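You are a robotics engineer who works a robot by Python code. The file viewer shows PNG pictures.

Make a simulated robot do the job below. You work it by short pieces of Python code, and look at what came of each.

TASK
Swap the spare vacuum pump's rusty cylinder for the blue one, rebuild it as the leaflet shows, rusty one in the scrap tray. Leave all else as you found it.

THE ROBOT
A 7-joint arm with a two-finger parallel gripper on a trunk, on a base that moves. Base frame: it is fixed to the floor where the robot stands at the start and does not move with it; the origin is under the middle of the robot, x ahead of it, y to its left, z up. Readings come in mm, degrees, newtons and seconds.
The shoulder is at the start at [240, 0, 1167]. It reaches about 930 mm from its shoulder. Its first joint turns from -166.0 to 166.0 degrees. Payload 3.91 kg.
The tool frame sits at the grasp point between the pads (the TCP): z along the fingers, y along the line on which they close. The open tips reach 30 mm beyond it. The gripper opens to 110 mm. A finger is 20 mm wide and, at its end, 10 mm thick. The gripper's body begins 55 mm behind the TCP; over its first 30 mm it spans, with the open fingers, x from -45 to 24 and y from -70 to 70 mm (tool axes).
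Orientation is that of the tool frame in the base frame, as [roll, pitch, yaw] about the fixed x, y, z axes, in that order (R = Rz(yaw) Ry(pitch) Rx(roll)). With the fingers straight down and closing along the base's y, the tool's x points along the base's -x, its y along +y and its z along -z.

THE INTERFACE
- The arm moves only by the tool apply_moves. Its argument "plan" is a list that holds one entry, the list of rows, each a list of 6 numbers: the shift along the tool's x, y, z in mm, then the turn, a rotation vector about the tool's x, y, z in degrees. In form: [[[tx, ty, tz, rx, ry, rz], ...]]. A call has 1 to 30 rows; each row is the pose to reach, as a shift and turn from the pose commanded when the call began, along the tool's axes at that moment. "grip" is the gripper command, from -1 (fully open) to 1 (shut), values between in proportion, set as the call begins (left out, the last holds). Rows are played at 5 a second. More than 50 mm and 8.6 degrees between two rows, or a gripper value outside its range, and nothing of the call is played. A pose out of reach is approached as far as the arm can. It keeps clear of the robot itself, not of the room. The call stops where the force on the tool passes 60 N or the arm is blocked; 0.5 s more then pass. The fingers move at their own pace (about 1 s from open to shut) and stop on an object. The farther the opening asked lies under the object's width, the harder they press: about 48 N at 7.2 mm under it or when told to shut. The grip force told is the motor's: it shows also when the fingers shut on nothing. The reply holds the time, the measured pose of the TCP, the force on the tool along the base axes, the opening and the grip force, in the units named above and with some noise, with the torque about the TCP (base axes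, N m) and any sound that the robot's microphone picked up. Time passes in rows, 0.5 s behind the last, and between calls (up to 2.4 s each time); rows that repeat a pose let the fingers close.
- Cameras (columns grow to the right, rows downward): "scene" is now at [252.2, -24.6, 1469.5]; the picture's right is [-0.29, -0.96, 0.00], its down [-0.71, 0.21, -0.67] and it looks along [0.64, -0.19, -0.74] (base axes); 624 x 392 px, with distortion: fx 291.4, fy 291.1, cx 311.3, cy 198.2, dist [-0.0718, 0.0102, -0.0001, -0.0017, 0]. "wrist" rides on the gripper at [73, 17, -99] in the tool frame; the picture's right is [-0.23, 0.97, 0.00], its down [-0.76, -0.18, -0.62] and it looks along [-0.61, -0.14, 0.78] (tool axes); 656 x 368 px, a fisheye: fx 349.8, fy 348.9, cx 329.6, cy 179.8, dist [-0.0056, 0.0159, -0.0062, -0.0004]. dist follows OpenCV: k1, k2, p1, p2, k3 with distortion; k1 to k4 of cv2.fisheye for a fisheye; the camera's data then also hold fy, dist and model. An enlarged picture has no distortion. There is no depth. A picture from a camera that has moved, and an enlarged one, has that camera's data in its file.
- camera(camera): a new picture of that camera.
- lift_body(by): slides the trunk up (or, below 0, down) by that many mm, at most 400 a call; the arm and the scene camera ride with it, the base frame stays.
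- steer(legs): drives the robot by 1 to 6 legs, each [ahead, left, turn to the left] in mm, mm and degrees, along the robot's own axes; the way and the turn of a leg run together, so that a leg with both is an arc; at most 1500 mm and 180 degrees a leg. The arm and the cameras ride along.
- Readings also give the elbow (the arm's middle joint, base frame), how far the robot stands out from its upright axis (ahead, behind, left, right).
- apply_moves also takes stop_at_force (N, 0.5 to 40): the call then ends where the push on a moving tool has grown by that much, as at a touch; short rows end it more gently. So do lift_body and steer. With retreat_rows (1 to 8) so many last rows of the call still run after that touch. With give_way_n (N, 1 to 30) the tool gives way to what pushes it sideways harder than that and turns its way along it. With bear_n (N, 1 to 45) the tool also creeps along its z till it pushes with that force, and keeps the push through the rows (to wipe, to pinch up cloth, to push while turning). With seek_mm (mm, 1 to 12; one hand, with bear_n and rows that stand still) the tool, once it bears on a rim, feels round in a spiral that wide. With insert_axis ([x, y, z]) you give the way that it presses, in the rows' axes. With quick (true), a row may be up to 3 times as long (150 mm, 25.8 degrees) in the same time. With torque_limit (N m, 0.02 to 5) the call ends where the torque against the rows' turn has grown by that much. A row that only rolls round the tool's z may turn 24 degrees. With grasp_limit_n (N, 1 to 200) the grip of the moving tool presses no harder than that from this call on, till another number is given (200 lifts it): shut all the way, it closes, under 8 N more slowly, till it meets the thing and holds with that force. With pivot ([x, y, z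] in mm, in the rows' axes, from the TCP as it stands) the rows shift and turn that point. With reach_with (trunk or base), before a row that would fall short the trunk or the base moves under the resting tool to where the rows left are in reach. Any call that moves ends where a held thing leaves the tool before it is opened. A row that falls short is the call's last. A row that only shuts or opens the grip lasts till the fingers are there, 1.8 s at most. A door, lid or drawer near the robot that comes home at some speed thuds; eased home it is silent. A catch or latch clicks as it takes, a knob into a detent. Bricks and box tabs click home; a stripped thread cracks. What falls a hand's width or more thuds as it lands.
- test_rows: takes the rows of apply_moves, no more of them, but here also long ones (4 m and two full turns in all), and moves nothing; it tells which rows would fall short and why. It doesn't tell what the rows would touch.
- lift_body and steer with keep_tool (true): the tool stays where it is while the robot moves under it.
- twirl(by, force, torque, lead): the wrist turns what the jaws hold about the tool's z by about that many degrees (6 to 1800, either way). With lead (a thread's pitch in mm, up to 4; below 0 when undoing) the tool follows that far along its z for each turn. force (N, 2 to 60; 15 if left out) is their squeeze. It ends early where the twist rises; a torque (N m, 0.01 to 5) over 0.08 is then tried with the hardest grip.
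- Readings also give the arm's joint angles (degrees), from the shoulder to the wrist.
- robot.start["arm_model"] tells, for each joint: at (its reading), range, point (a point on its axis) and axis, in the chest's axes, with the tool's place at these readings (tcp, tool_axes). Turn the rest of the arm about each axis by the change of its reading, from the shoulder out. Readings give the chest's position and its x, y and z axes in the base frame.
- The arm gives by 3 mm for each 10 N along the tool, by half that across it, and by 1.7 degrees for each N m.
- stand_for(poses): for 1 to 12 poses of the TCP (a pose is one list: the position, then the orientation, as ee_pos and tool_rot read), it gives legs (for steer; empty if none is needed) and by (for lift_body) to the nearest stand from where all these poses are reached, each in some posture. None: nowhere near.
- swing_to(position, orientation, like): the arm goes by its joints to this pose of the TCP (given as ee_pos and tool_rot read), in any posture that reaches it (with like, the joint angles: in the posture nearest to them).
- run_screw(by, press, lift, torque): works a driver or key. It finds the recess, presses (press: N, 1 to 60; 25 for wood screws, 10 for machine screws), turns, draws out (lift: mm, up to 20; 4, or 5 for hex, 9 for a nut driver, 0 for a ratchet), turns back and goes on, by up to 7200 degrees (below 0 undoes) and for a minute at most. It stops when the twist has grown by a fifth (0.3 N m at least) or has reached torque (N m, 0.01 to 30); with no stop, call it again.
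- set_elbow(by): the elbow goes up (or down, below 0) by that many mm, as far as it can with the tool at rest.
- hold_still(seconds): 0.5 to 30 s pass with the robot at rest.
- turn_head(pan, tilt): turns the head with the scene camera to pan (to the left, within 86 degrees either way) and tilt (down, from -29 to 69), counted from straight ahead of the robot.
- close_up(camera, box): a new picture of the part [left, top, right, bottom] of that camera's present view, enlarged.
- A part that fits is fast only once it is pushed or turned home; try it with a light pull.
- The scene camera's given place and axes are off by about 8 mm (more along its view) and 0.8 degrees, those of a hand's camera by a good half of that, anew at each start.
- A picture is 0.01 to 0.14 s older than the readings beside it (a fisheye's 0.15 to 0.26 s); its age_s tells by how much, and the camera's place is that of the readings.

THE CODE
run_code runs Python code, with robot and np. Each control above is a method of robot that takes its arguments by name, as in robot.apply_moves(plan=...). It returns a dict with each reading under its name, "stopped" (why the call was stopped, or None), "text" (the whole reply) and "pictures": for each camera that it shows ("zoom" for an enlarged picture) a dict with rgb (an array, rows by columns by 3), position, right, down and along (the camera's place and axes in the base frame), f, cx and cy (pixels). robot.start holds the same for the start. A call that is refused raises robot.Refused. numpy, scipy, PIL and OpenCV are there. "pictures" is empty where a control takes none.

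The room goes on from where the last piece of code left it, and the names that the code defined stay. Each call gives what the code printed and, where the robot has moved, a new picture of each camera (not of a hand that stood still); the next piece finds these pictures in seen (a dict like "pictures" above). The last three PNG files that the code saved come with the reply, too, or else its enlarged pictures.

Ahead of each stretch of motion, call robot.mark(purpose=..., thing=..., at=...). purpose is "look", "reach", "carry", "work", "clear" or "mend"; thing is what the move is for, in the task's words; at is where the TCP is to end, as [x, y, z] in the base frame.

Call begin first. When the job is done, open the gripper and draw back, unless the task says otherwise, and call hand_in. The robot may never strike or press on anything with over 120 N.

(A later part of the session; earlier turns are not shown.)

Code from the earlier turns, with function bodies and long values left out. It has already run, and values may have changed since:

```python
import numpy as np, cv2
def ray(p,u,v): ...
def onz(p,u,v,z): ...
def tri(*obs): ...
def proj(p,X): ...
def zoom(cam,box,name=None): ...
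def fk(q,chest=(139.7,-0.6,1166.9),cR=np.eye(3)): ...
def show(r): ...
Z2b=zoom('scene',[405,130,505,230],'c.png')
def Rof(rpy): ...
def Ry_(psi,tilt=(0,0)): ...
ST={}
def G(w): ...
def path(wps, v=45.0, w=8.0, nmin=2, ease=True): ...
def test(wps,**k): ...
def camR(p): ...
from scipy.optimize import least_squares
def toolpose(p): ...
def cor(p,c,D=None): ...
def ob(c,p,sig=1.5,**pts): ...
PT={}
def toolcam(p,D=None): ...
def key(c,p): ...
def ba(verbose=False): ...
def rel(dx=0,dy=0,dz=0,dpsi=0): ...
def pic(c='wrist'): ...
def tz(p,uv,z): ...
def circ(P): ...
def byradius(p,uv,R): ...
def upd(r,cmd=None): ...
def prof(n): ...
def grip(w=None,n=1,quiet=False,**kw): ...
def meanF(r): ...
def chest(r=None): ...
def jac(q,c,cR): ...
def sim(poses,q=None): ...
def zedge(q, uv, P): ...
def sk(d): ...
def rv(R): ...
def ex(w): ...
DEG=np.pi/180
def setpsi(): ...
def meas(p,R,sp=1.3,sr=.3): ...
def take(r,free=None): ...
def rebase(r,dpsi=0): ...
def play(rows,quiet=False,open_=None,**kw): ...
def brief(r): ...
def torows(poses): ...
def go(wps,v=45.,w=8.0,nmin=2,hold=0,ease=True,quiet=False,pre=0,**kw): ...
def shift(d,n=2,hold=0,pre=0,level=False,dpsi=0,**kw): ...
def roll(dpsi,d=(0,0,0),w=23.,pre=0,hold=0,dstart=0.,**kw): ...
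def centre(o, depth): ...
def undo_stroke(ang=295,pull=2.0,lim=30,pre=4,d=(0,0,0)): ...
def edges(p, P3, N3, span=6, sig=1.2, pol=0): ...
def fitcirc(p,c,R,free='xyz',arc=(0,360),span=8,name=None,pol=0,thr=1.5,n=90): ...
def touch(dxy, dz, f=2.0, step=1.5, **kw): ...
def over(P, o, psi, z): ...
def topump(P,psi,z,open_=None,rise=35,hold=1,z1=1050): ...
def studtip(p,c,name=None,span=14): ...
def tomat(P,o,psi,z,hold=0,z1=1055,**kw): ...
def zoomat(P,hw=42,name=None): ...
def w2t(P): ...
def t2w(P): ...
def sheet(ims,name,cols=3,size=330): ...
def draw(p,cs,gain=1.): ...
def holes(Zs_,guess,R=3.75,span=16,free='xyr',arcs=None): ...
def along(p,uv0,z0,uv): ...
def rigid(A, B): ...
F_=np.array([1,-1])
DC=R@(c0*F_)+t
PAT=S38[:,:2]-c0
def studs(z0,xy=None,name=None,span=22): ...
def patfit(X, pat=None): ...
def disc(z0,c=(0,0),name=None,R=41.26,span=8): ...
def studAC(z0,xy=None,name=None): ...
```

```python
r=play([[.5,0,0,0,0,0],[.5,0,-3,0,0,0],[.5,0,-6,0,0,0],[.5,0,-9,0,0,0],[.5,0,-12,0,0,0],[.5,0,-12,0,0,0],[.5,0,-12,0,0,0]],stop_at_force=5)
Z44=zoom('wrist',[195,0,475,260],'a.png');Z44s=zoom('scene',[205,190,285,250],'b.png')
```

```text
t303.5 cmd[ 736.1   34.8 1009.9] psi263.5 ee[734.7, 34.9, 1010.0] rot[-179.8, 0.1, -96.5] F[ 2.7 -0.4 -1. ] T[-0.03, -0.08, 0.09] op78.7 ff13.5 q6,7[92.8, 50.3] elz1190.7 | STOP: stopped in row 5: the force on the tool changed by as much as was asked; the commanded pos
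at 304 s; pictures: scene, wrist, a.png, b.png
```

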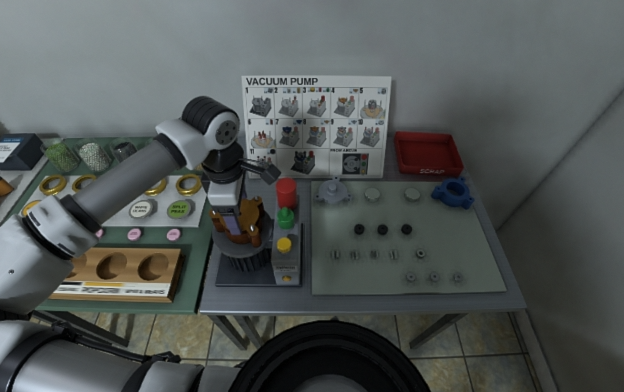

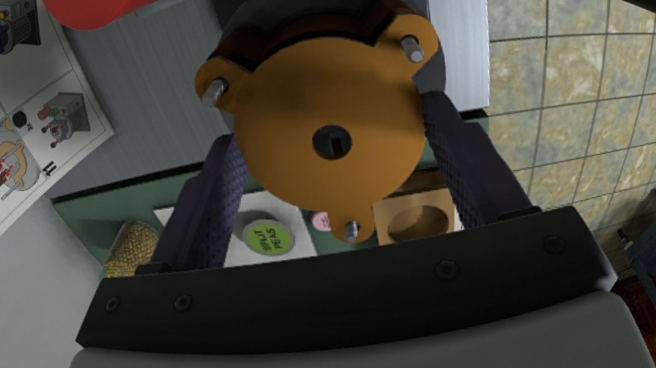

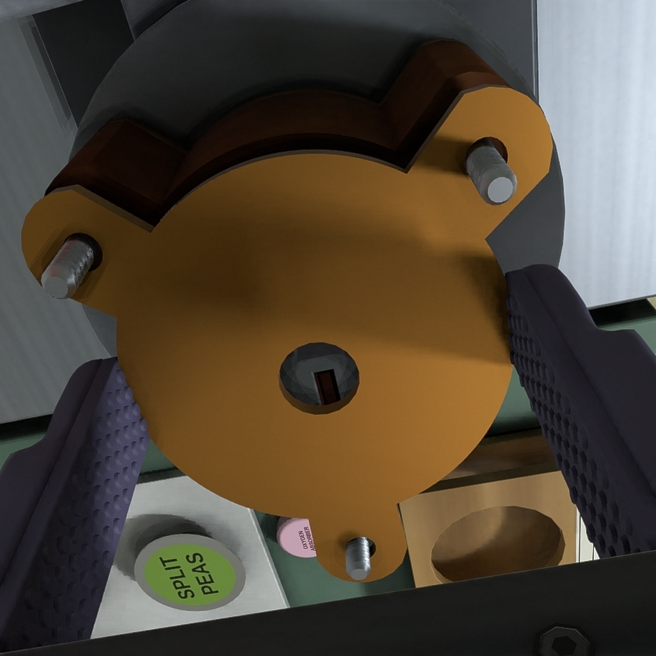

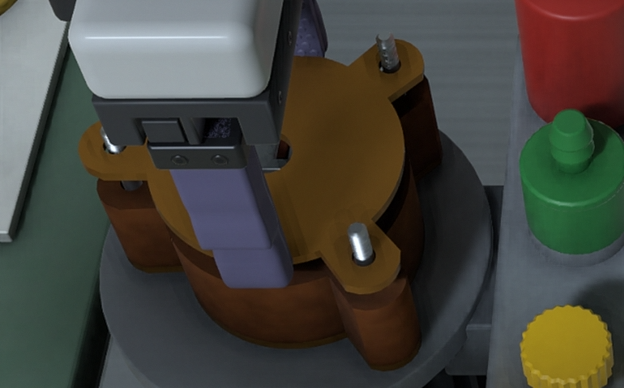

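```python
d=ST['cR'].T@np.array([.7,0,0])
r=play([[d[0],d[1],-z,0,0,0] for z in (2.5,5,7.5,10,12.5,15,17.5,20,20,20)],give_way_n=1.5,stop_at_force=8)
Z45=zoom('wrist',[195,0,475,260],'a.png');Z45s=zoom('scene',[205,185,285,245],'b.png')
```

```text
t305.7 cmd[ 737.4   34.2 1030.3] psi263.5 ee[736.9, 34.5, 1030.4] rot[179.0, 0.2, -96.5] F[ 0.21 -0.13 -1.73] T[-0.01, 0.0, -0.02] op78.7 ff14.0 q6,7[94.7, 50.5] elz1203.6
at 306 s; pictures: scene, wrist, a.png, b.png
```

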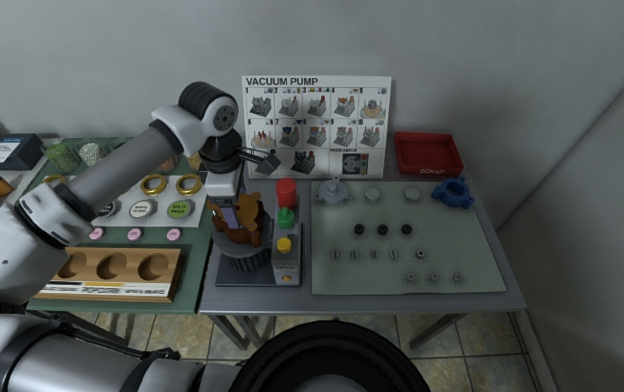

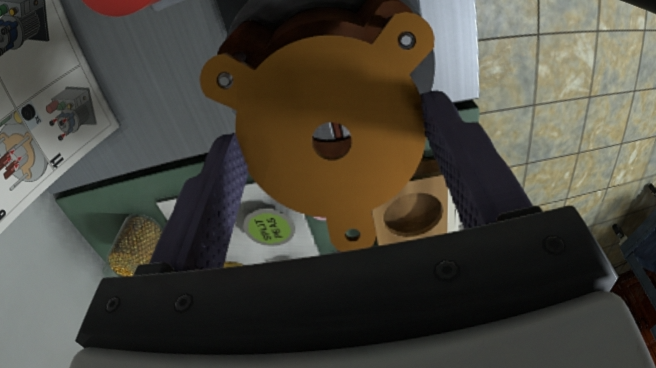

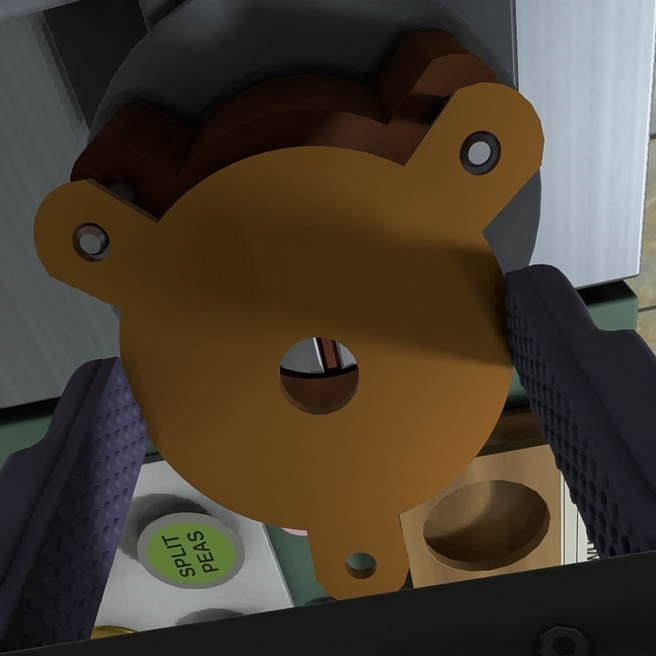

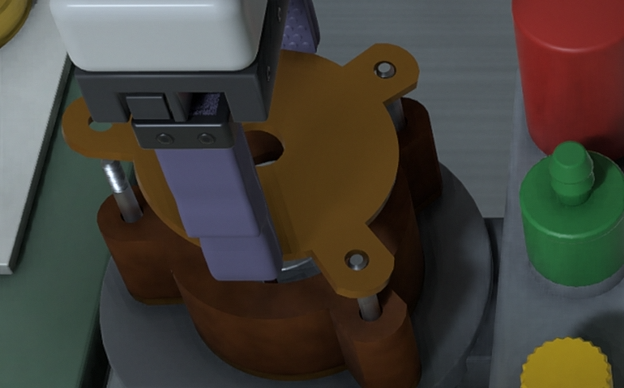

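```python
tp,tR=toolpose(pic());ST['cR']=ex(rv(tR@ST['R'].T)/2)@ST['R'];ST['P'][3:,3:]+=np.eye(3)*(.2*DEG)**2;setpsi()
r=shift((0,0,14),n=5,level=True,stop_at_force=6,hold=2)
Z46=zoom('wrist',[195,0,475,260],'a.png');Z46s=zoom('scene',[205,180,285,240],'b.png')
```

```text
t307.3 cmd[ 737.2   34.3 1043.8] psi263.5 ee[737.7, 34.5, 1043.6] rot[179.6, 0.1, -96.4] F[-0.12 -0.39 -1.91] T[0.02, 0.02, -0.01] op78.7 ff14.3 q6,7[95.3, 50.6] elz1214.0
at 307 s; pictures: scene, wrist, a.png, b.png
```

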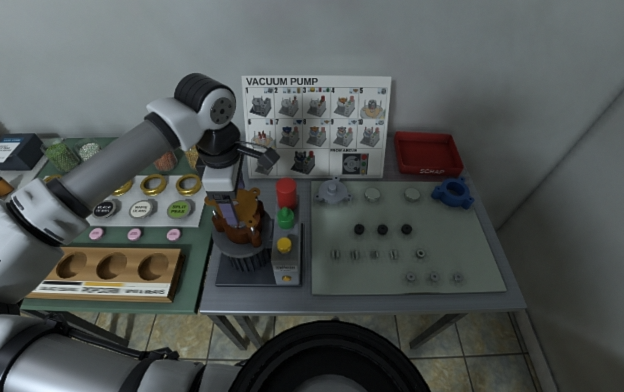

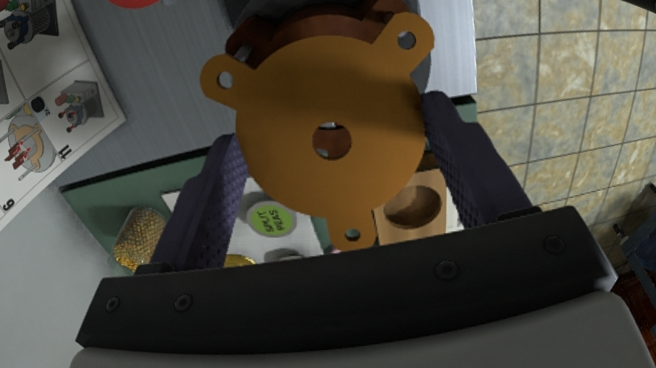

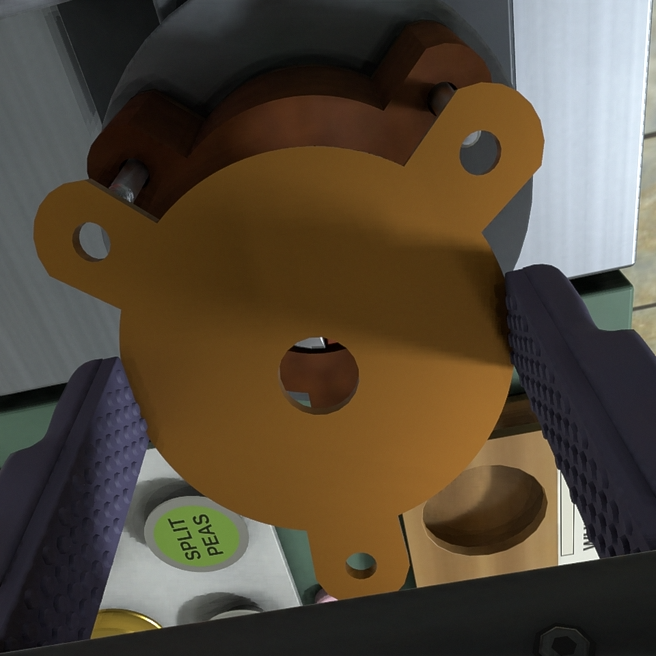

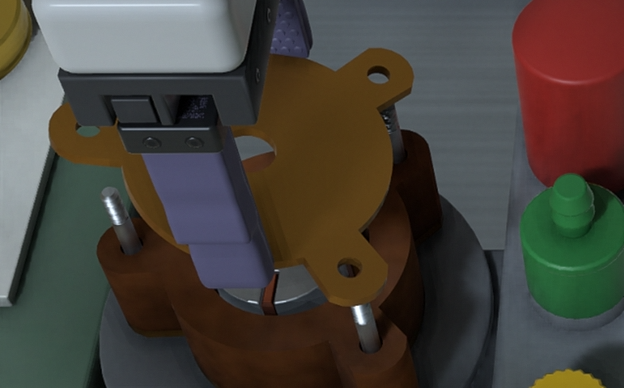

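```python
def pnp(obs,x0):
    # obs: (picture, model point, u, v); pose in the tool frame
    def f(x): return np.concatenate([proj(toolcam(p),ex(x[3:]*DEG)@np.array(m)+x[:3])[0]-[u,v] for p,m,u,v in obs])
    s=least_squares(f,x0);return s.x,np.abs(s.fun).max()
M=np.c_[PAT,np.zeros(3)]
gx,e=pnp([(Z46,M[0],480,152),(Z46,M[1],361,565),(Z46,M[2],91,241),(Z46,(-3.3,0,0),319,376)],[0,0,27,0,-15,0]);print(gx,e)
ST['load']=2
robot.mark(purpose='carry',thing='top gasket',at=[881,-320,851])
T=over(PT['b2'],gx,320,872)
r=go([rel(0,-6,22,1),(790,-130,1068,285),(865,-290,985,312),(T[0],T[1],915,320),T],v=32,w=6,hold=1)
print(r['elbow']);Z47s=zoom('scene',[315,160,415,225],'a.png');Z47=zoom('wrist',[195,0,475,260],'b.png')
```

```text
[ -0.26   0.03  28.84   1.57 -13.89   0.3 ] 1.09863009306207
t311.9 cmd[ 880.3 -319.9  871.7] psi319.9 ee[878.8, -320.1, 871.3] rot[-179.7, -0.2, -40.1] F[-0.7  0.3 -2. ] T[0.0, 0.02, 0.02] op78.7 ff13.3 q6,7[75.7, -27.7] elz1163.0  
[713.5, -5.6, 1163.0]
at 312 s; pictures: scene, wrist, a.png, b.png
```

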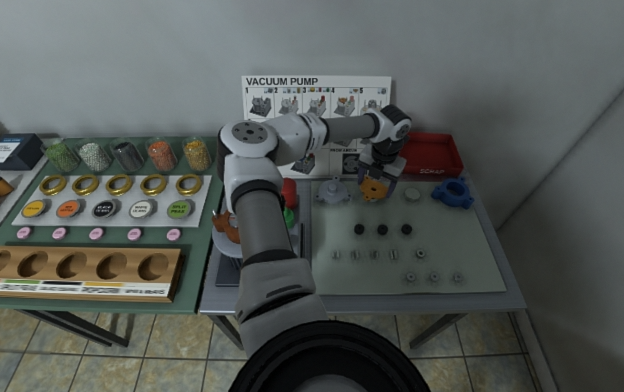

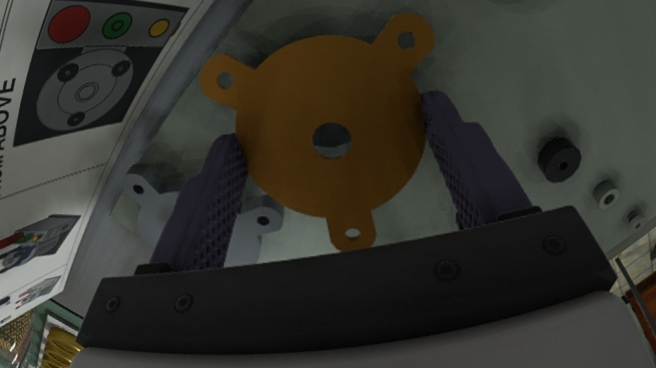

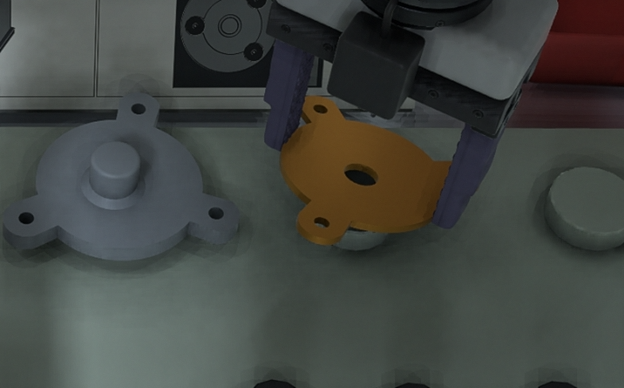

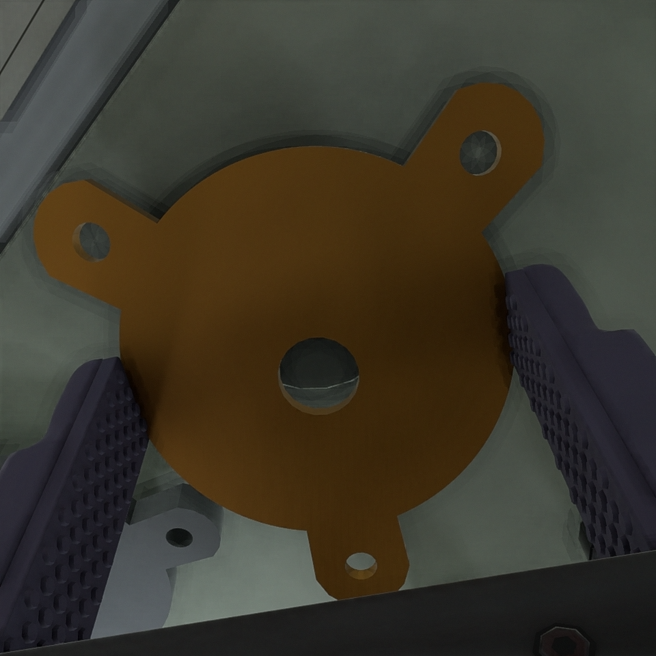

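```python
print(tz(Z47,[(285,384),(320,388),(355,381)],52.5))
r=touch((0,0),23,f=7,step=2.3)
Z48s=zoom('scene',[315,160,415,225],'a.png');Z48=zoom('wrist',[195,0,475,260],'b.png')
```

```text
[[-19.26 -12.11  52.5 ]
 [-22.46  -3.71  52.5 ]
 [-22.41   5.41  52.5 ]]
t314.7 cmd[ 880.8 -319.8  853.5] psi319.9 ee[882.0, -320.6, 854.1] rot[-179.7, -0.1, -40.1] F[-0.9  0.6 -1.8] T[0.01, -0.02, 0.01] op78.7 ff14.3 q6,7[74.5, -27.3] elz1156.2 | STOP: stopped in row 10: the force on the tool changed by as much as was asked; the commanded po
at 315 s; pictures: scene, wrist, a.png, b.png
```

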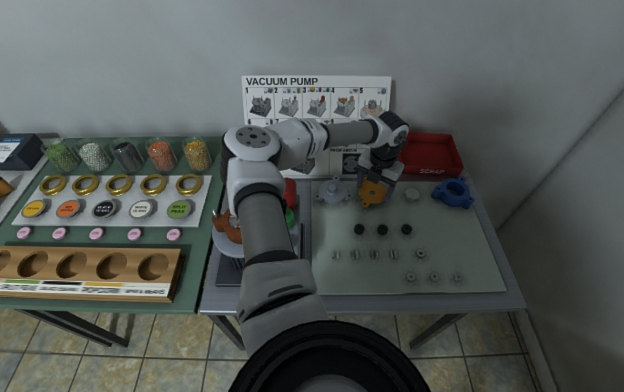

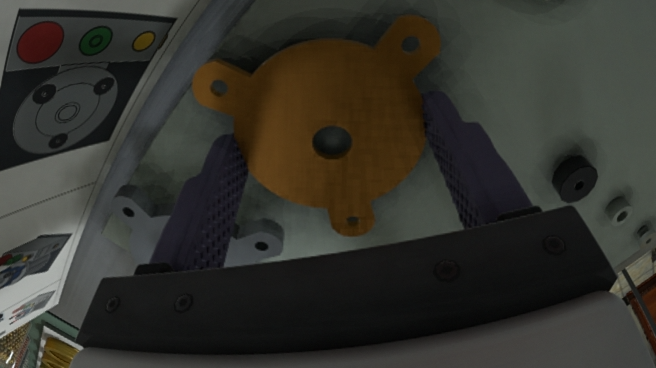

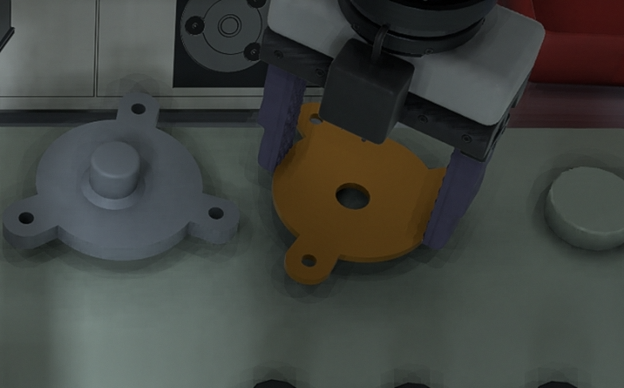

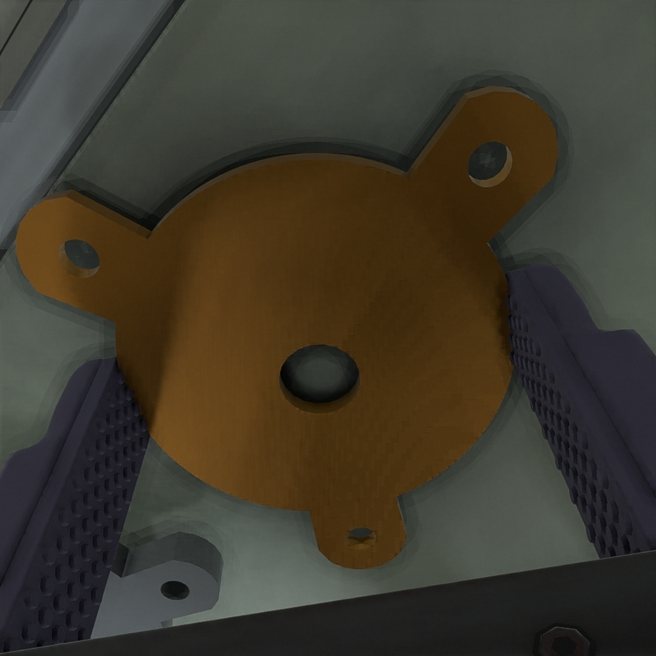

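```python
print(pnp([(Z48,M[0],490,165),(Z48,M[1],361,540),(Z48,M[2],79,258),(Z48,(-3.3,0,0),319,378)],[0,0,27,0,0,0]))
robot.mark(purpose='clear',thing='top gasket',at=[881,-320,895])
ST['load']=0
r=play([[0,0,1.6,0,0,0]]*4,open_=96)
GAS=(ST['cp'].copy(),ST['psi'])
gd=disc(28,name='a.png');print(gd)
Zg=[zoomat(P,36) for P in np.c_[PAT,np.full(3,28)]];Hg=holes(Zg,np.c_[PAT+gd[0][:2],np.full(3,gd[0][2])],span=20);print(Hg,patfit(Hg));sheet([draw(z,[h],1.5) for z,h in zip(Zg,Hg)],'b.png')
```

```text
(array([-0.73, -0.07, 27.27, -0.58, -0.56, -0.2 ]), np.float64(1.2902599891058912))
t315.6 cmd[ 881.  -319.8  852.2] psi319.9 ee[881.4, -319.6, 852.9] rot[-179.7, -0.2, -40.1] F[-0.11  0.35 -0.39] T[0.01, 0.04, 0.03] op95.6 ff0.1 q6,7[74.4, -27.3] elz1156.2  
(array([-1.08, -0.07, 28.89, 41.26]), 0.069, 136)
[[ 31.52  38.2   28.89   3.79]
 [-53.21  -0.26  28.89   3.82]
 [ 31.79 -38.04  28.89   3.78]] (array([-0.87, -0.06, 28.58]), np.float64(-0.13037545807217374), np.float64(0.07452608999941646))
at 316 s; pictures: scene, wrist, a.png, b.png
```

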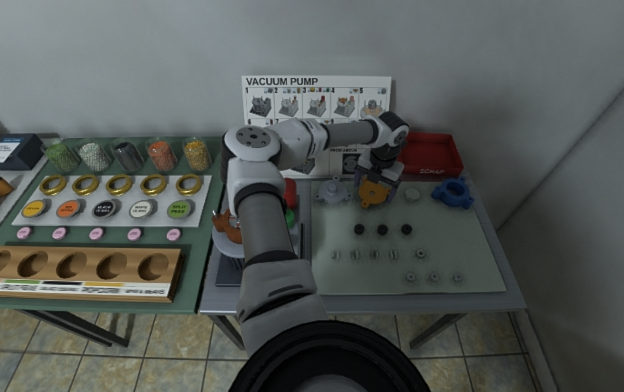

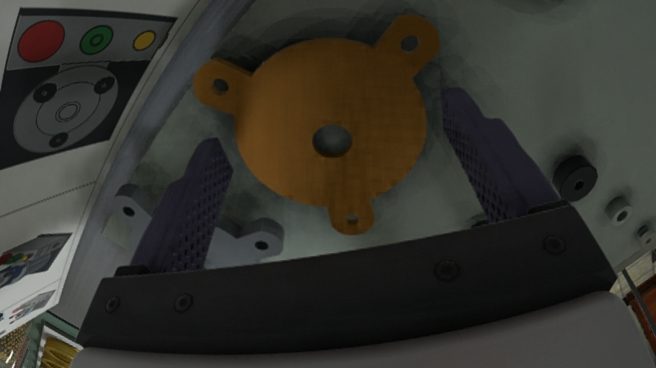

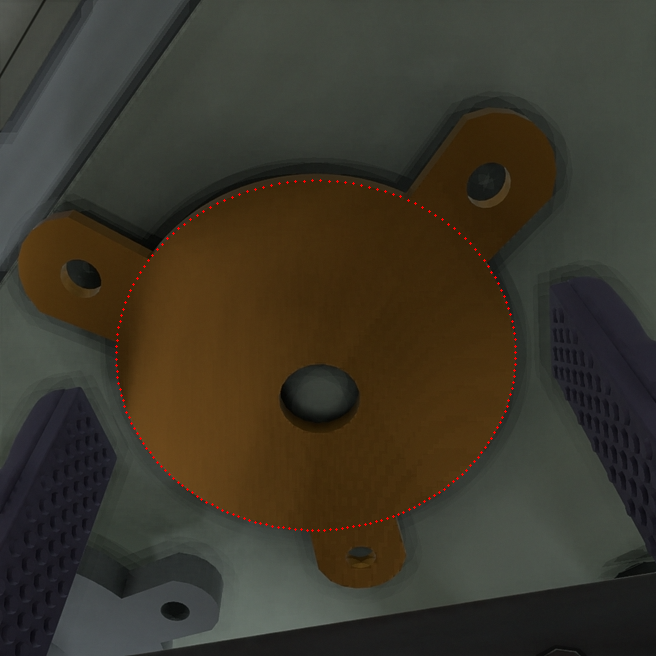

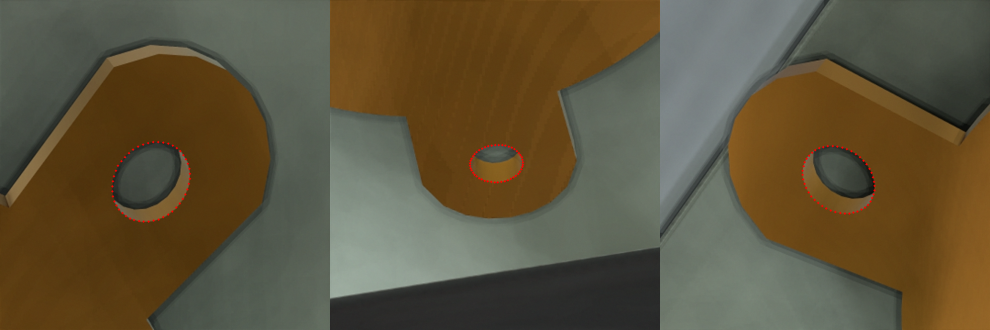

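```python
robot.mark(purpose='reach',thing='rusty cylinder',at=[DC[0],DC[1],968])
r=go([rel(0,0,42),(860,-270,1000,305),(790,-120,1062,278),(DC[0]+4,DC[1]-22,1058,264.5),(DC[0],DC[1],1035,263.5),(DC[0],DC[1],1000,263.5)],hold=2,open_=96)
Z49=zoom('wrist',[195,0,475,240],'a.png');Z49b=zoom('wrist',[255,55,405,205],'b.png');Z49s=zoom('scene',[205,190,285,250],'c.png')
print(studAC(6))
```

```text
t319.1 cmd[ 736.6   35.1 1000.9] psi263.5 ee[736.9, 33.5, 1002.4] rot[-180.0, 0.1, -96.4] F[-0.06  0.01 -0.41] T[0.03, -0.01, 0.01] op95.6 ff0.1 q6,7[89.9, 50.4] elz1201.9  
(array([-1.5 ,  0.24,  8.01]), np.float64(0.061487339644483524), np.float64(7.105427357601002e-15))
at 319 s; pictures: scene, wrist, a.png, b.png, c.png
```

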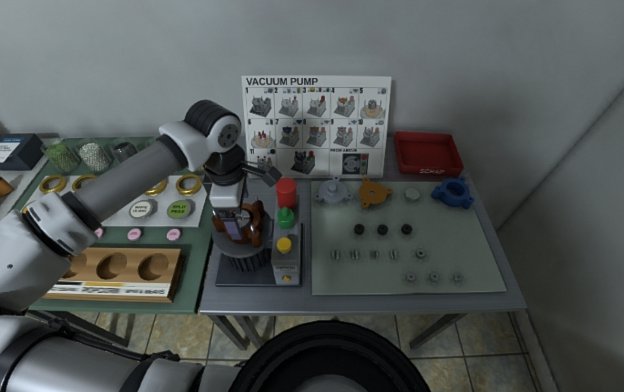

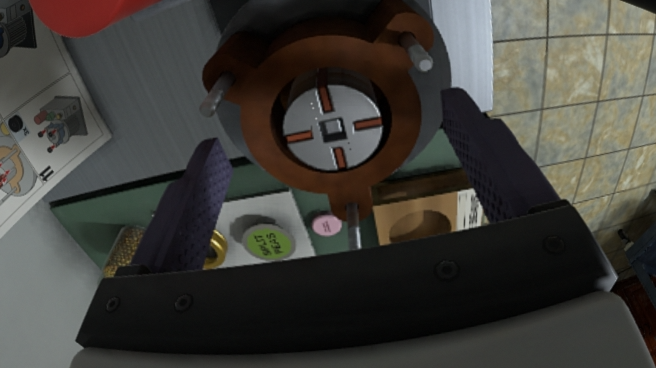

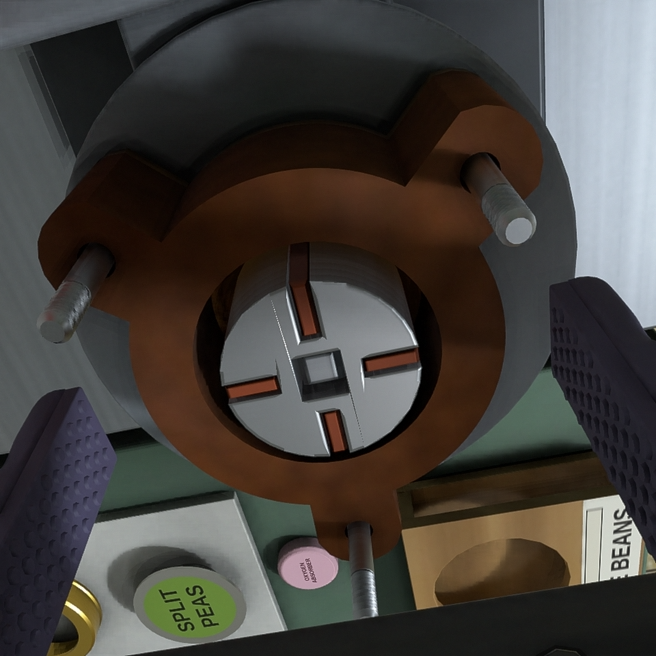

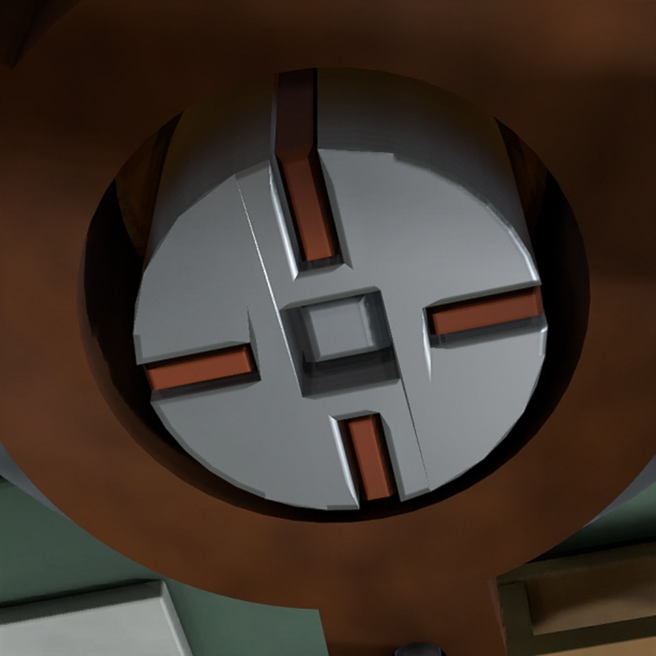

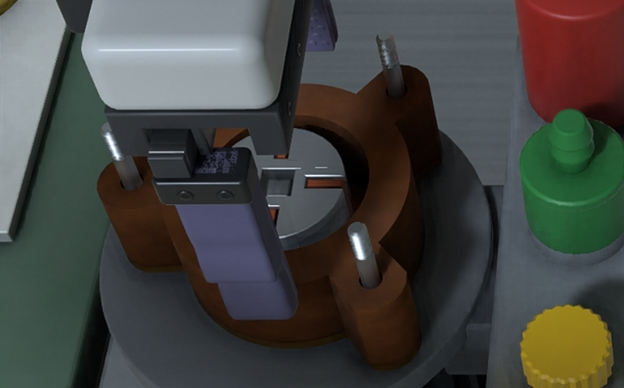

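```python
print(fitcirc(Z49,(-1.5,.2,38),27,free='xyr',span=8,arc=(0,358),n=150),fitcirc(Z49,(-1.5,.2,38),41.26,span=8,arc=(0,358),n=180))
r=shift(ST['cR']@np.array([-1.0,.2,33]),n=4,open_=92,stop_at_force=10) if False else shift(ST['cR']@np.array([-1.0,.2,33]),n=5)
robot.mark(purpose='carry',thing='rusty cylinder',at=[1010,-540,845])
r=play([[0,0,0,0,0,0]]*6,grip=1.0,grasp_limit_n=48)
Z50=zoom('wrist',[170,0,500,280]);print(fitcirc(Z50,(0,0,5),41.26,span=8,arc=(0,358),n=180,name='a.png'))
```

```text
(array([-1.11,  0.24, 38.  , 27.26]), 0.048, 137) (array([-1.82,  0.04, 39.24, 41.26]), 0.044, 141)
t320.6 cmd[736.2  36.1 968.2] psi263.5 ee[735.8, 36.2, 969.7] rot[-180.0, 0.1, -96.4] F[-0.1 -0.8  1.3] T[-0.01, 0.0, 0.01] op95.6 ff0.1 q6,7[87.6, 50.6] elz1187.4  
t322.3 cmd[736.2  36.1 968.2] psi263.5 ee[736.5, 36.3, 968.8] rot[-180.0, 0.1, -96.4] F[ 0.2  -0.02  0.03] T[-0.12, 0.38, -0.08] op81.8 ff48.6 q6,7[87.5, 50.6] elz1187.4  
(array([ 0.92, -0.14,  4.9 , 41.26]), 0.065, 138)
at 322 s; pictures: scene, wrist, a.png
```

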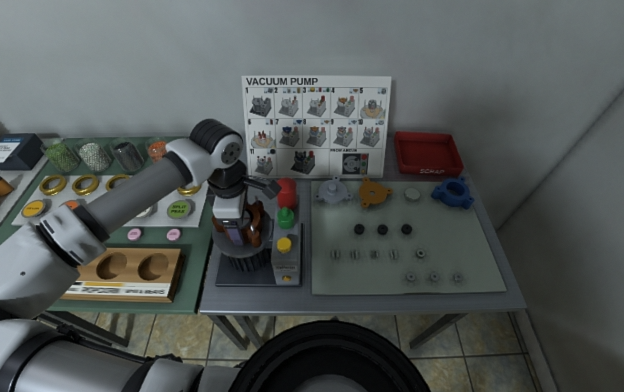

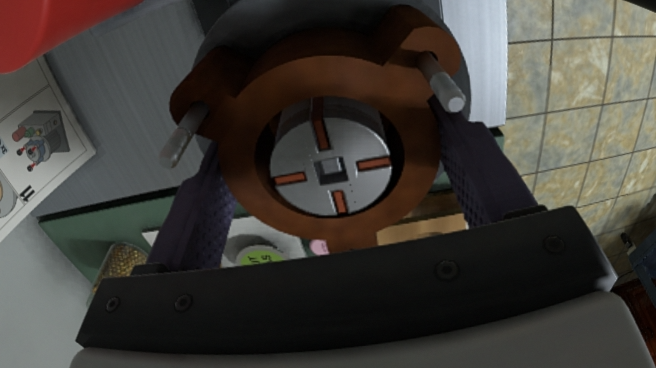

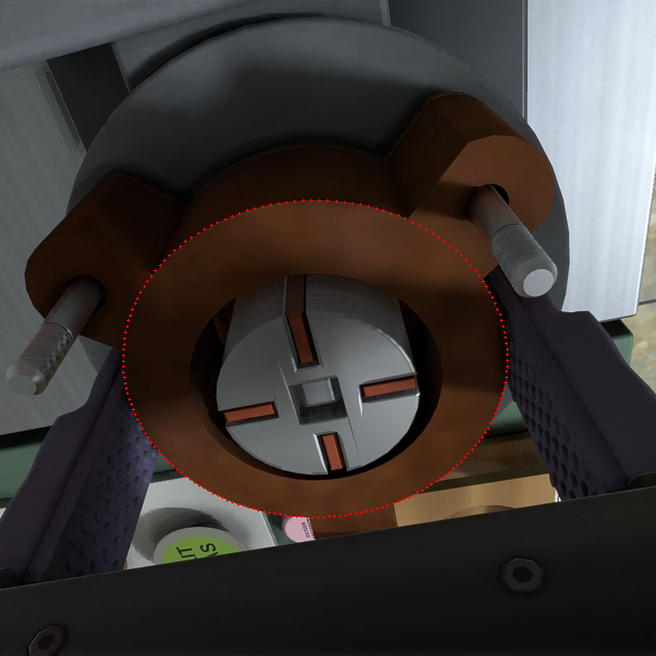

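```python
CYL0=(ST['cp'].copy(),ST['cR'].copy())
r=shift((0,0,22),n=6,stop_at_force=28,hold=2)
Z51=zoom('wrist',[170,0,500,280],'a.png');Z51s=zoom('scene',[205,190,285,250],'b.png')
```

```text
t324.1 cmd[736.2  36.1 990.2] psi263.5 ee[736.5, 36.1, 991.5] rot[-180.0, 0.2, -96.4] F[ 0.04 -0.17 -9.37] T[0.05, -0.01, 0.01] op81.8 ff47.9 q6,7[89.0, 50.7] elz1197.7
at 324 s; pictures: scene, wrist, a.png, b.png
```

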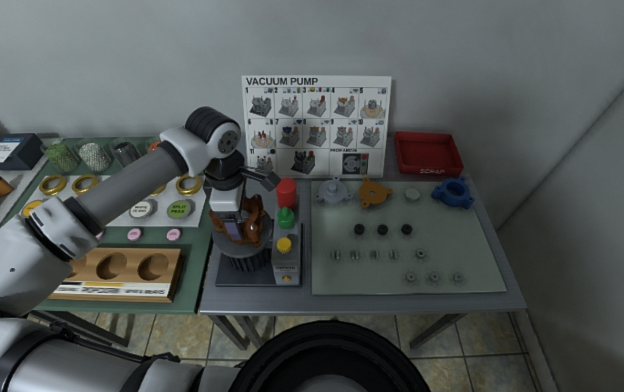

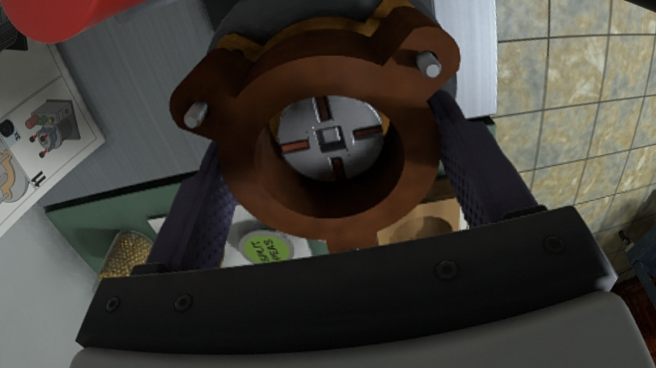

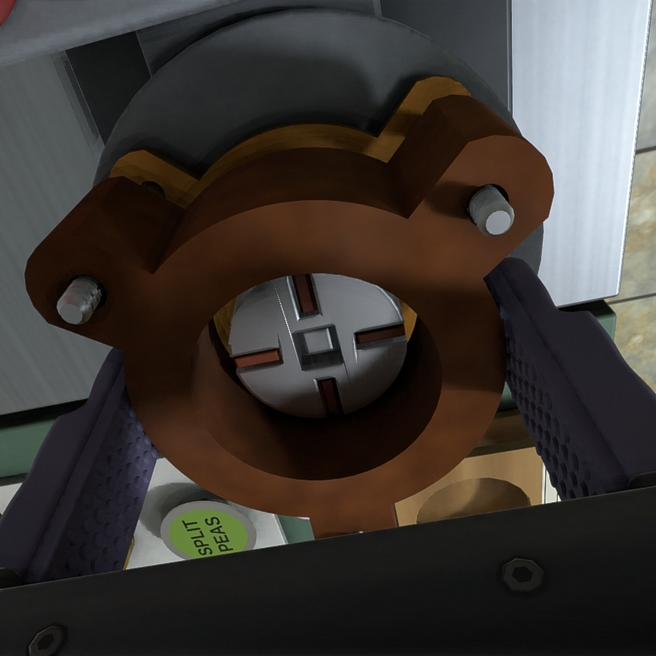

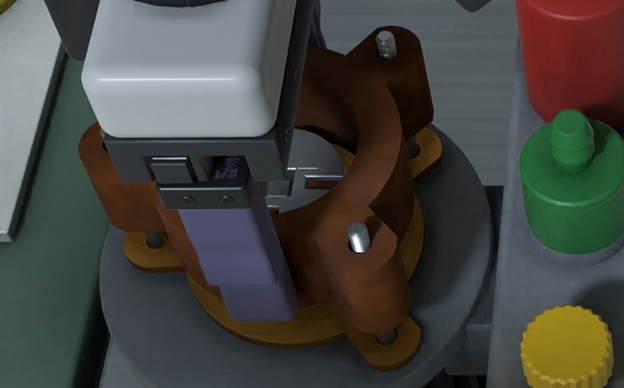

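```python
ST['load']=9.4
r=shift((0,0,54),n=9,stop_at_force=14,hold=2)
Z52=zoom('wrist',[170,0,500,280],'a.png');Z52s=zoom('scene',[200,170,290,250],'b.png')
gz=np.c_[PAT+[.9,-.1],np.full(3,4.9)][[0,2]]
Zr=[zoomat(P,44) for P in gz];Hr=holes(Zr,gz,span=20);print(Hr,patfit(Hr,PAT[[0,2]]));sheet([draw(z,[h],2) for z,h in zip(Zr,Hr)],'c.png',cols=2,size=500)
```

```text
t327.0 cmd[ 736.4   36.2 1044. ] psi263.5 ee[737.1, 36.8, 1044.5] rot[-180.0, 0.2, -96.4] F[ 0.02 -0.27 -9.14] T[0.0, 0.02, 0.02] op81.8 ff47.5 q6,7[92.5, 51.4] elz1228.3  
[[ 33.31  38.39   4.9    3.77]
 [ 33.82 -37.91   4.9    3.79]] (array([ 1.03, -0.06,  4.72]), np.float64(0.09552617449369817), np.float64(8.528402872798324e-09))
at 327 s; pictures: scene, wrist, a.png, b.png, c.png
```

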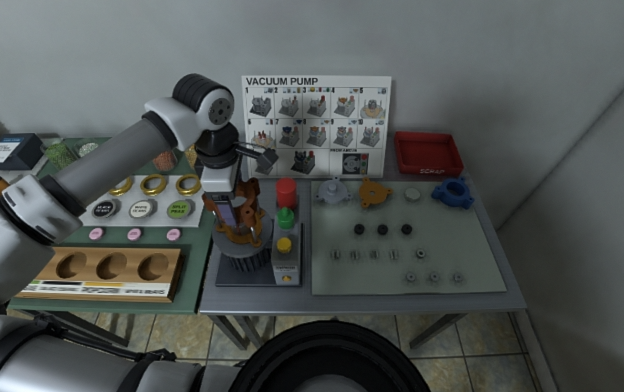

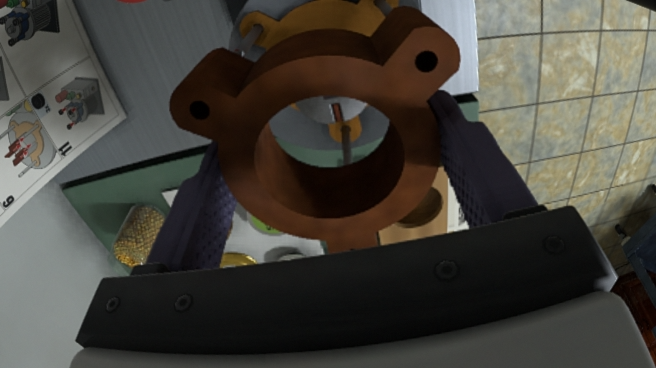

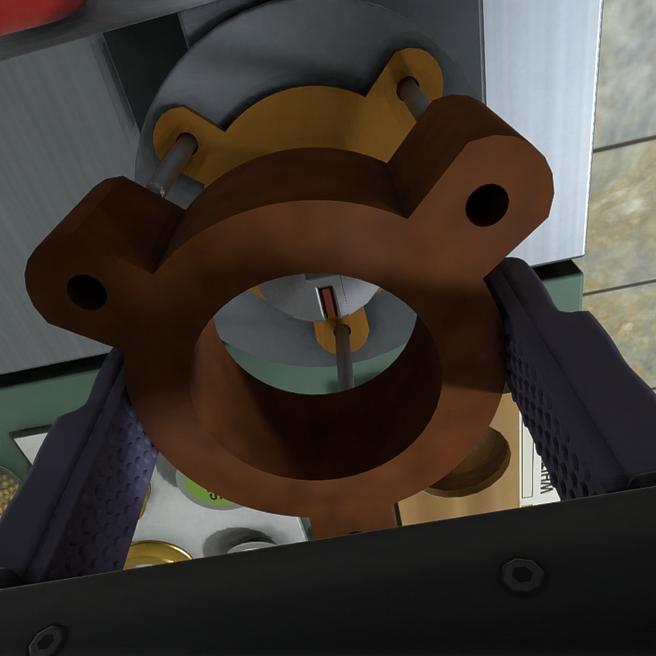

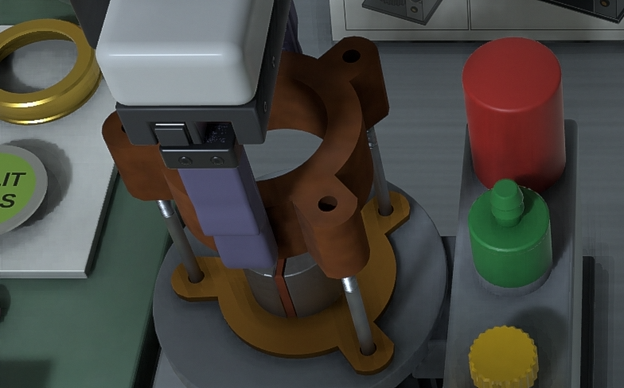

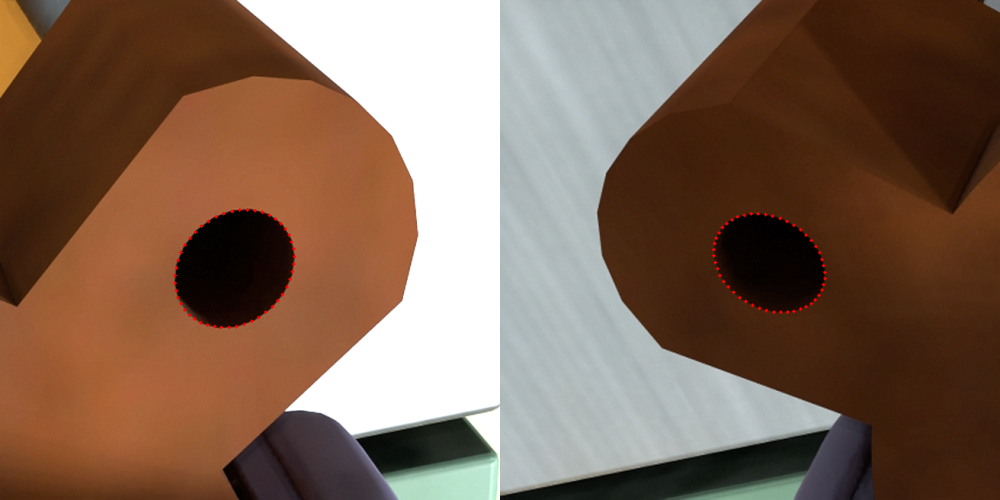

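```python
Z53=zoom('scene',[385,118,489,218],'a.png');S5=pic('scene')
q=cor(S5,'s')
print([onz(q,u,v,802) for u,v in [(239,138),(394,139),(455,141)]])
```

```text
[array([1201.94,   81.73,  802.  ]), array([1131.68, -468.91,  802.  ]), array([1098.01, -691.41,  802.  ])]
at 327 s; pictures: a.png
```

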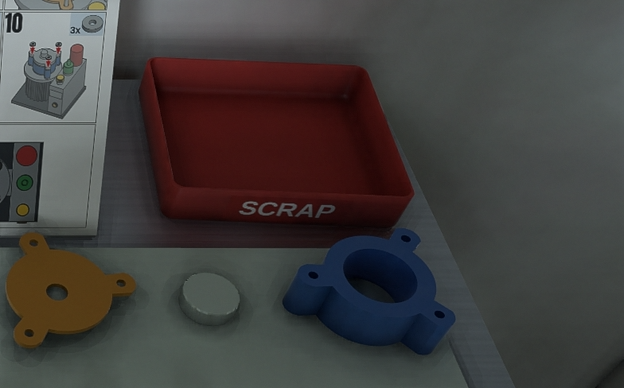

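```python
a=cor(Z53,'s');b=cor(Z2b,'s')
for nm,u,v in [('BL',(149,59),(152,27)),('BR',(363,67),(393,53)),('FR',(414,196),(431,205)),('FL',(172,187),(160,175))]: print(nm,tri((a,*u),(b,*v)),onz(a,*u,836),onz(b,*v,836))
print([onz(a,u,v,802) for u,v in [(168,218),(393,226)]])
BH=np.array([onz(a,u,v,841.5) for u,v in [(439,314),(313,275),(406,239)]]);print(BH,[np.linalg.norm(BH[i]-BH[i-1]) for i in range(3)])
th,R,t,e=rigid(PAT*F_,BH);print('blue',th+360,t,e)
robot.mark(purpose='carry',thing='rusty cylinder',at=[1020,-540,845])
r=go([rel(0,-5,28,1),(790,-140,1078,272),(861,-293,1005,279)],v=36)
print(r['elbow'])
r=robot.steer(legs=[[117,16,-16]]);print(r['text']);ST['cR']=ex([0,0,-16*DEG])@ST['cR'];rebase(r,-16);brief(r)
```

```text
BL (array([1121.27, -463.18,  844.2 ]), [0.0, 0.0]) [1130.97 -468.31  836.  ] [1130.19 -467.78  836.  ]
BR (array([1083.05, -651.4 ,  847.7 ]), [1.4, 1.4]) [1096.52 -660.71  836.  ] [1094.84 -663.    836.  ]
FR (array([ 926.77, -625.2 ,  844.07]), [0.5, 0.5]) [ 933.97 -631.72  836.  ] [ 932.94 -632.36  836.  ]
FL (array([ 952.66, -426.63,  852.57]), [0.0, 0.0]) [ 968.11 -436.14  836.  ] [ 966.42 -435.1   836.  ]
[array([ 964.37, -440.34,  802.  ]), array([ 932.31, -627.49,  802.  ])]
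[[ 809.99 -589.13  841.5 ]
 [ 858.09 -510.48  841.5 ]
 [ 884.87 -598.83  841.5 ]] [np.float64(75.50624812553673), np.float64(92.18969754288402), np.float64(92.32379355889506)]
blue 263.03740451188526 [ 851.59 -561.77] 0.3959757895245275
t330.8 cmd[ 861.2 -293.  1004.6] psi279.0 ee[862.7, -293.0, 1004.0] rot[-180.0, -0.1, -81.1] F[-0.3  0.6 -9. ] T[0.05, -0.01, 0.01] op81.8 ff47.8 q6,7[85.5, 12.5] elz1230.2  
[696.3, 28.9, 1230.2]
time: 332.4
ee_pos: [878.3, -509.0, 1004.6]
tool_rot: [-180.0, 0.0, -96.8]
wrist_force: [0.9, 0.1, -9.4]
wrist_torque: [0.04, 0.01, -0.02]
opening: 81.8
finger_force: 48.3
joint angles: [-35.0, 100.3, 94.1, 92.3, 79.9, 85.5, 12.4]
elbow: [806.5, -153.9, 1228.9]
trunk travel left (down, up): [-685.0, -2.0]
robot x, y, heading: [237.0, -54.8, -27.9]
stands out: [840.0, 340.0, 340.0, 340.0]
chest position: [364.2, -117.9, 1168.7]
chest axes: [[0.8843, -0.467, -0.0015], [0.467, 0.8843, 0.0004], [0.0012, -0.001, 1.0]]
head pan, tilt: [4.1, 52.0]
t332.4 cmd[ 878.2 -508.9 1003.5] psi263.2 ee[878.3, -509.0, 1004.6] rot[-180.0, 0.0, -96.8] F[ 0.9  0.1 -9.4] T[0.04, 0.01, -0.02] op81.8 ff48.3 q6,7[85.5, 12.4] elz1228.9
at 332 s; pictures: scene, wrist
```

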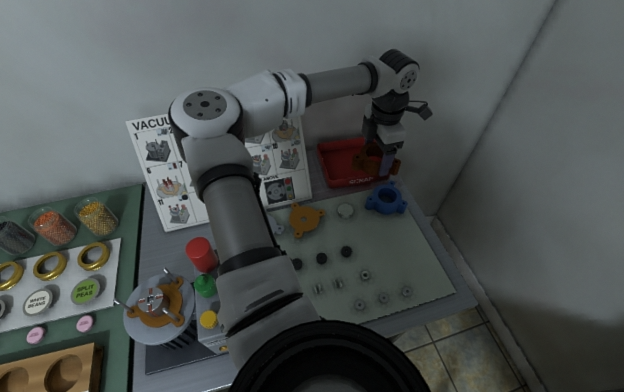

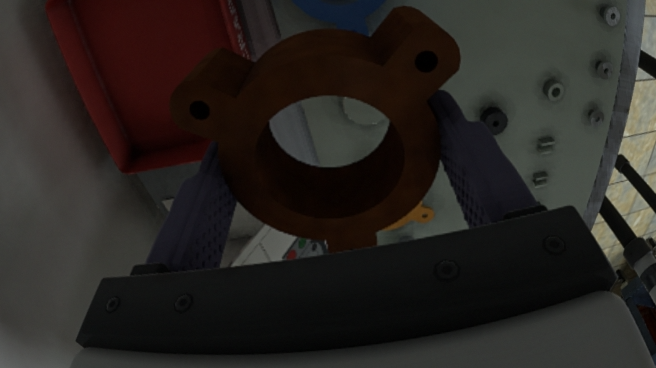

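```python
wps=[(965,-535,965,261),(1016,-546,925,260),(1016,-546,893,260)]
test(wps+[(1016,-546,842,260)])
r=go(wps,v=32,hold=1);print(r['elbow'],r['joint angles'])
Z54=zoom('scene',[300,110,430,215],'a.png');Z54p=zoom('scene',[115,265,205,340],'b.png')
```

```text
8 every row is in reach
t335.1 cmd[1016.2 -545.9  893.7] psi260.1 ee[1015.6, -545.5, 895.8] rot[180.0, 0.0, -99.8] F[ 0.2  0.2 -8.1] T[0.02, 0.0, 0.0] op81.8 ff48.6 q6,7[81.2, 41.0] elz1154.7  
[801.8, -257.6, 1154.7] [-18.1, 88.4, 100.2, 49.2, 84.6, 81.2, 41.0]
at 335 s; pictures: scene, wrist, a.png, b.png
```

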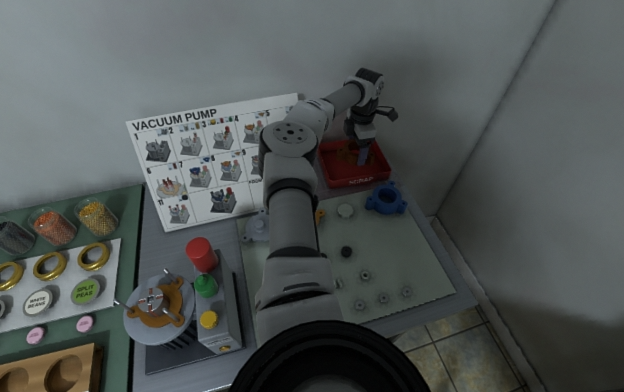

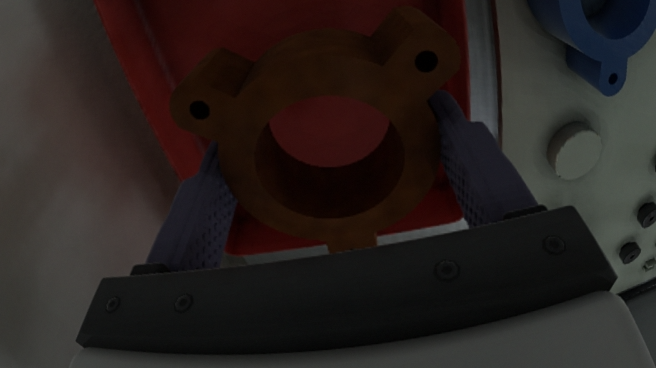

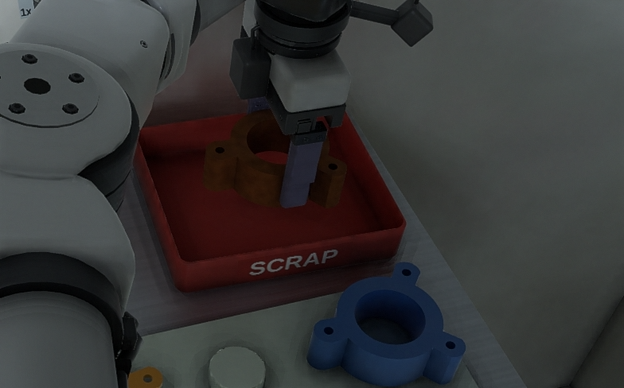

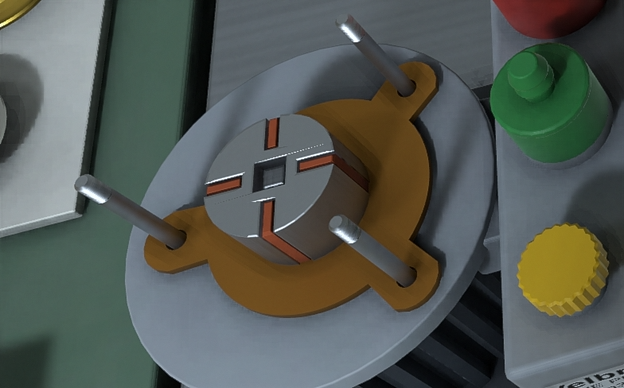

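```python
W55=pic();P=tz(W55,[(467,30),(470,110),(462,217),(230,253),(178,172),(95,5)],52);print(P)
if P[0,1]>64 and P[1,1]>64 and P[4,1]<-64:
    r=shift((0,0,-37),n=6)
    r=touch((0,0),18,f=8,step=2.25)
    print(toolpose(pic())[0])
```

```text
[[ 27.26  69.02  52.  ]
 [-14.6   68.74  52.  ]
 [-91.04  65.11  52.  ]
 [-90.1  -91.72  52.  ]
 [-17.13 -93.28  52.  ]
 [ 85.85 -94.03  52.  ]]
t336.6 cmd[1016.4 -546.3  857.4] psi260.1 ee[1016.3, -547.8, 860.2] rot[180.0, 0.0, -99.8] F[-0.1 -0.5 -9.4] T[0.02, 0.0, 0.01] op81.8 ff48.4 q6,7[78.6, 42.2] elz1134.4  
t338.5 cmd[1016.1 -546.5  840.1] psi260.1 ee[1014.6, -547.0, 843.3] rot[180.0, 0.0, -99.8] F[-2.5  0.2 -5. ] T[0.07, -0.07, 0.03] op81.8 ff48.2 q6,7[77.4, 42.6] elz1125.2  
[1015.31 -547.07  842.54]
at 339 s; pictures: scene, wrist
```

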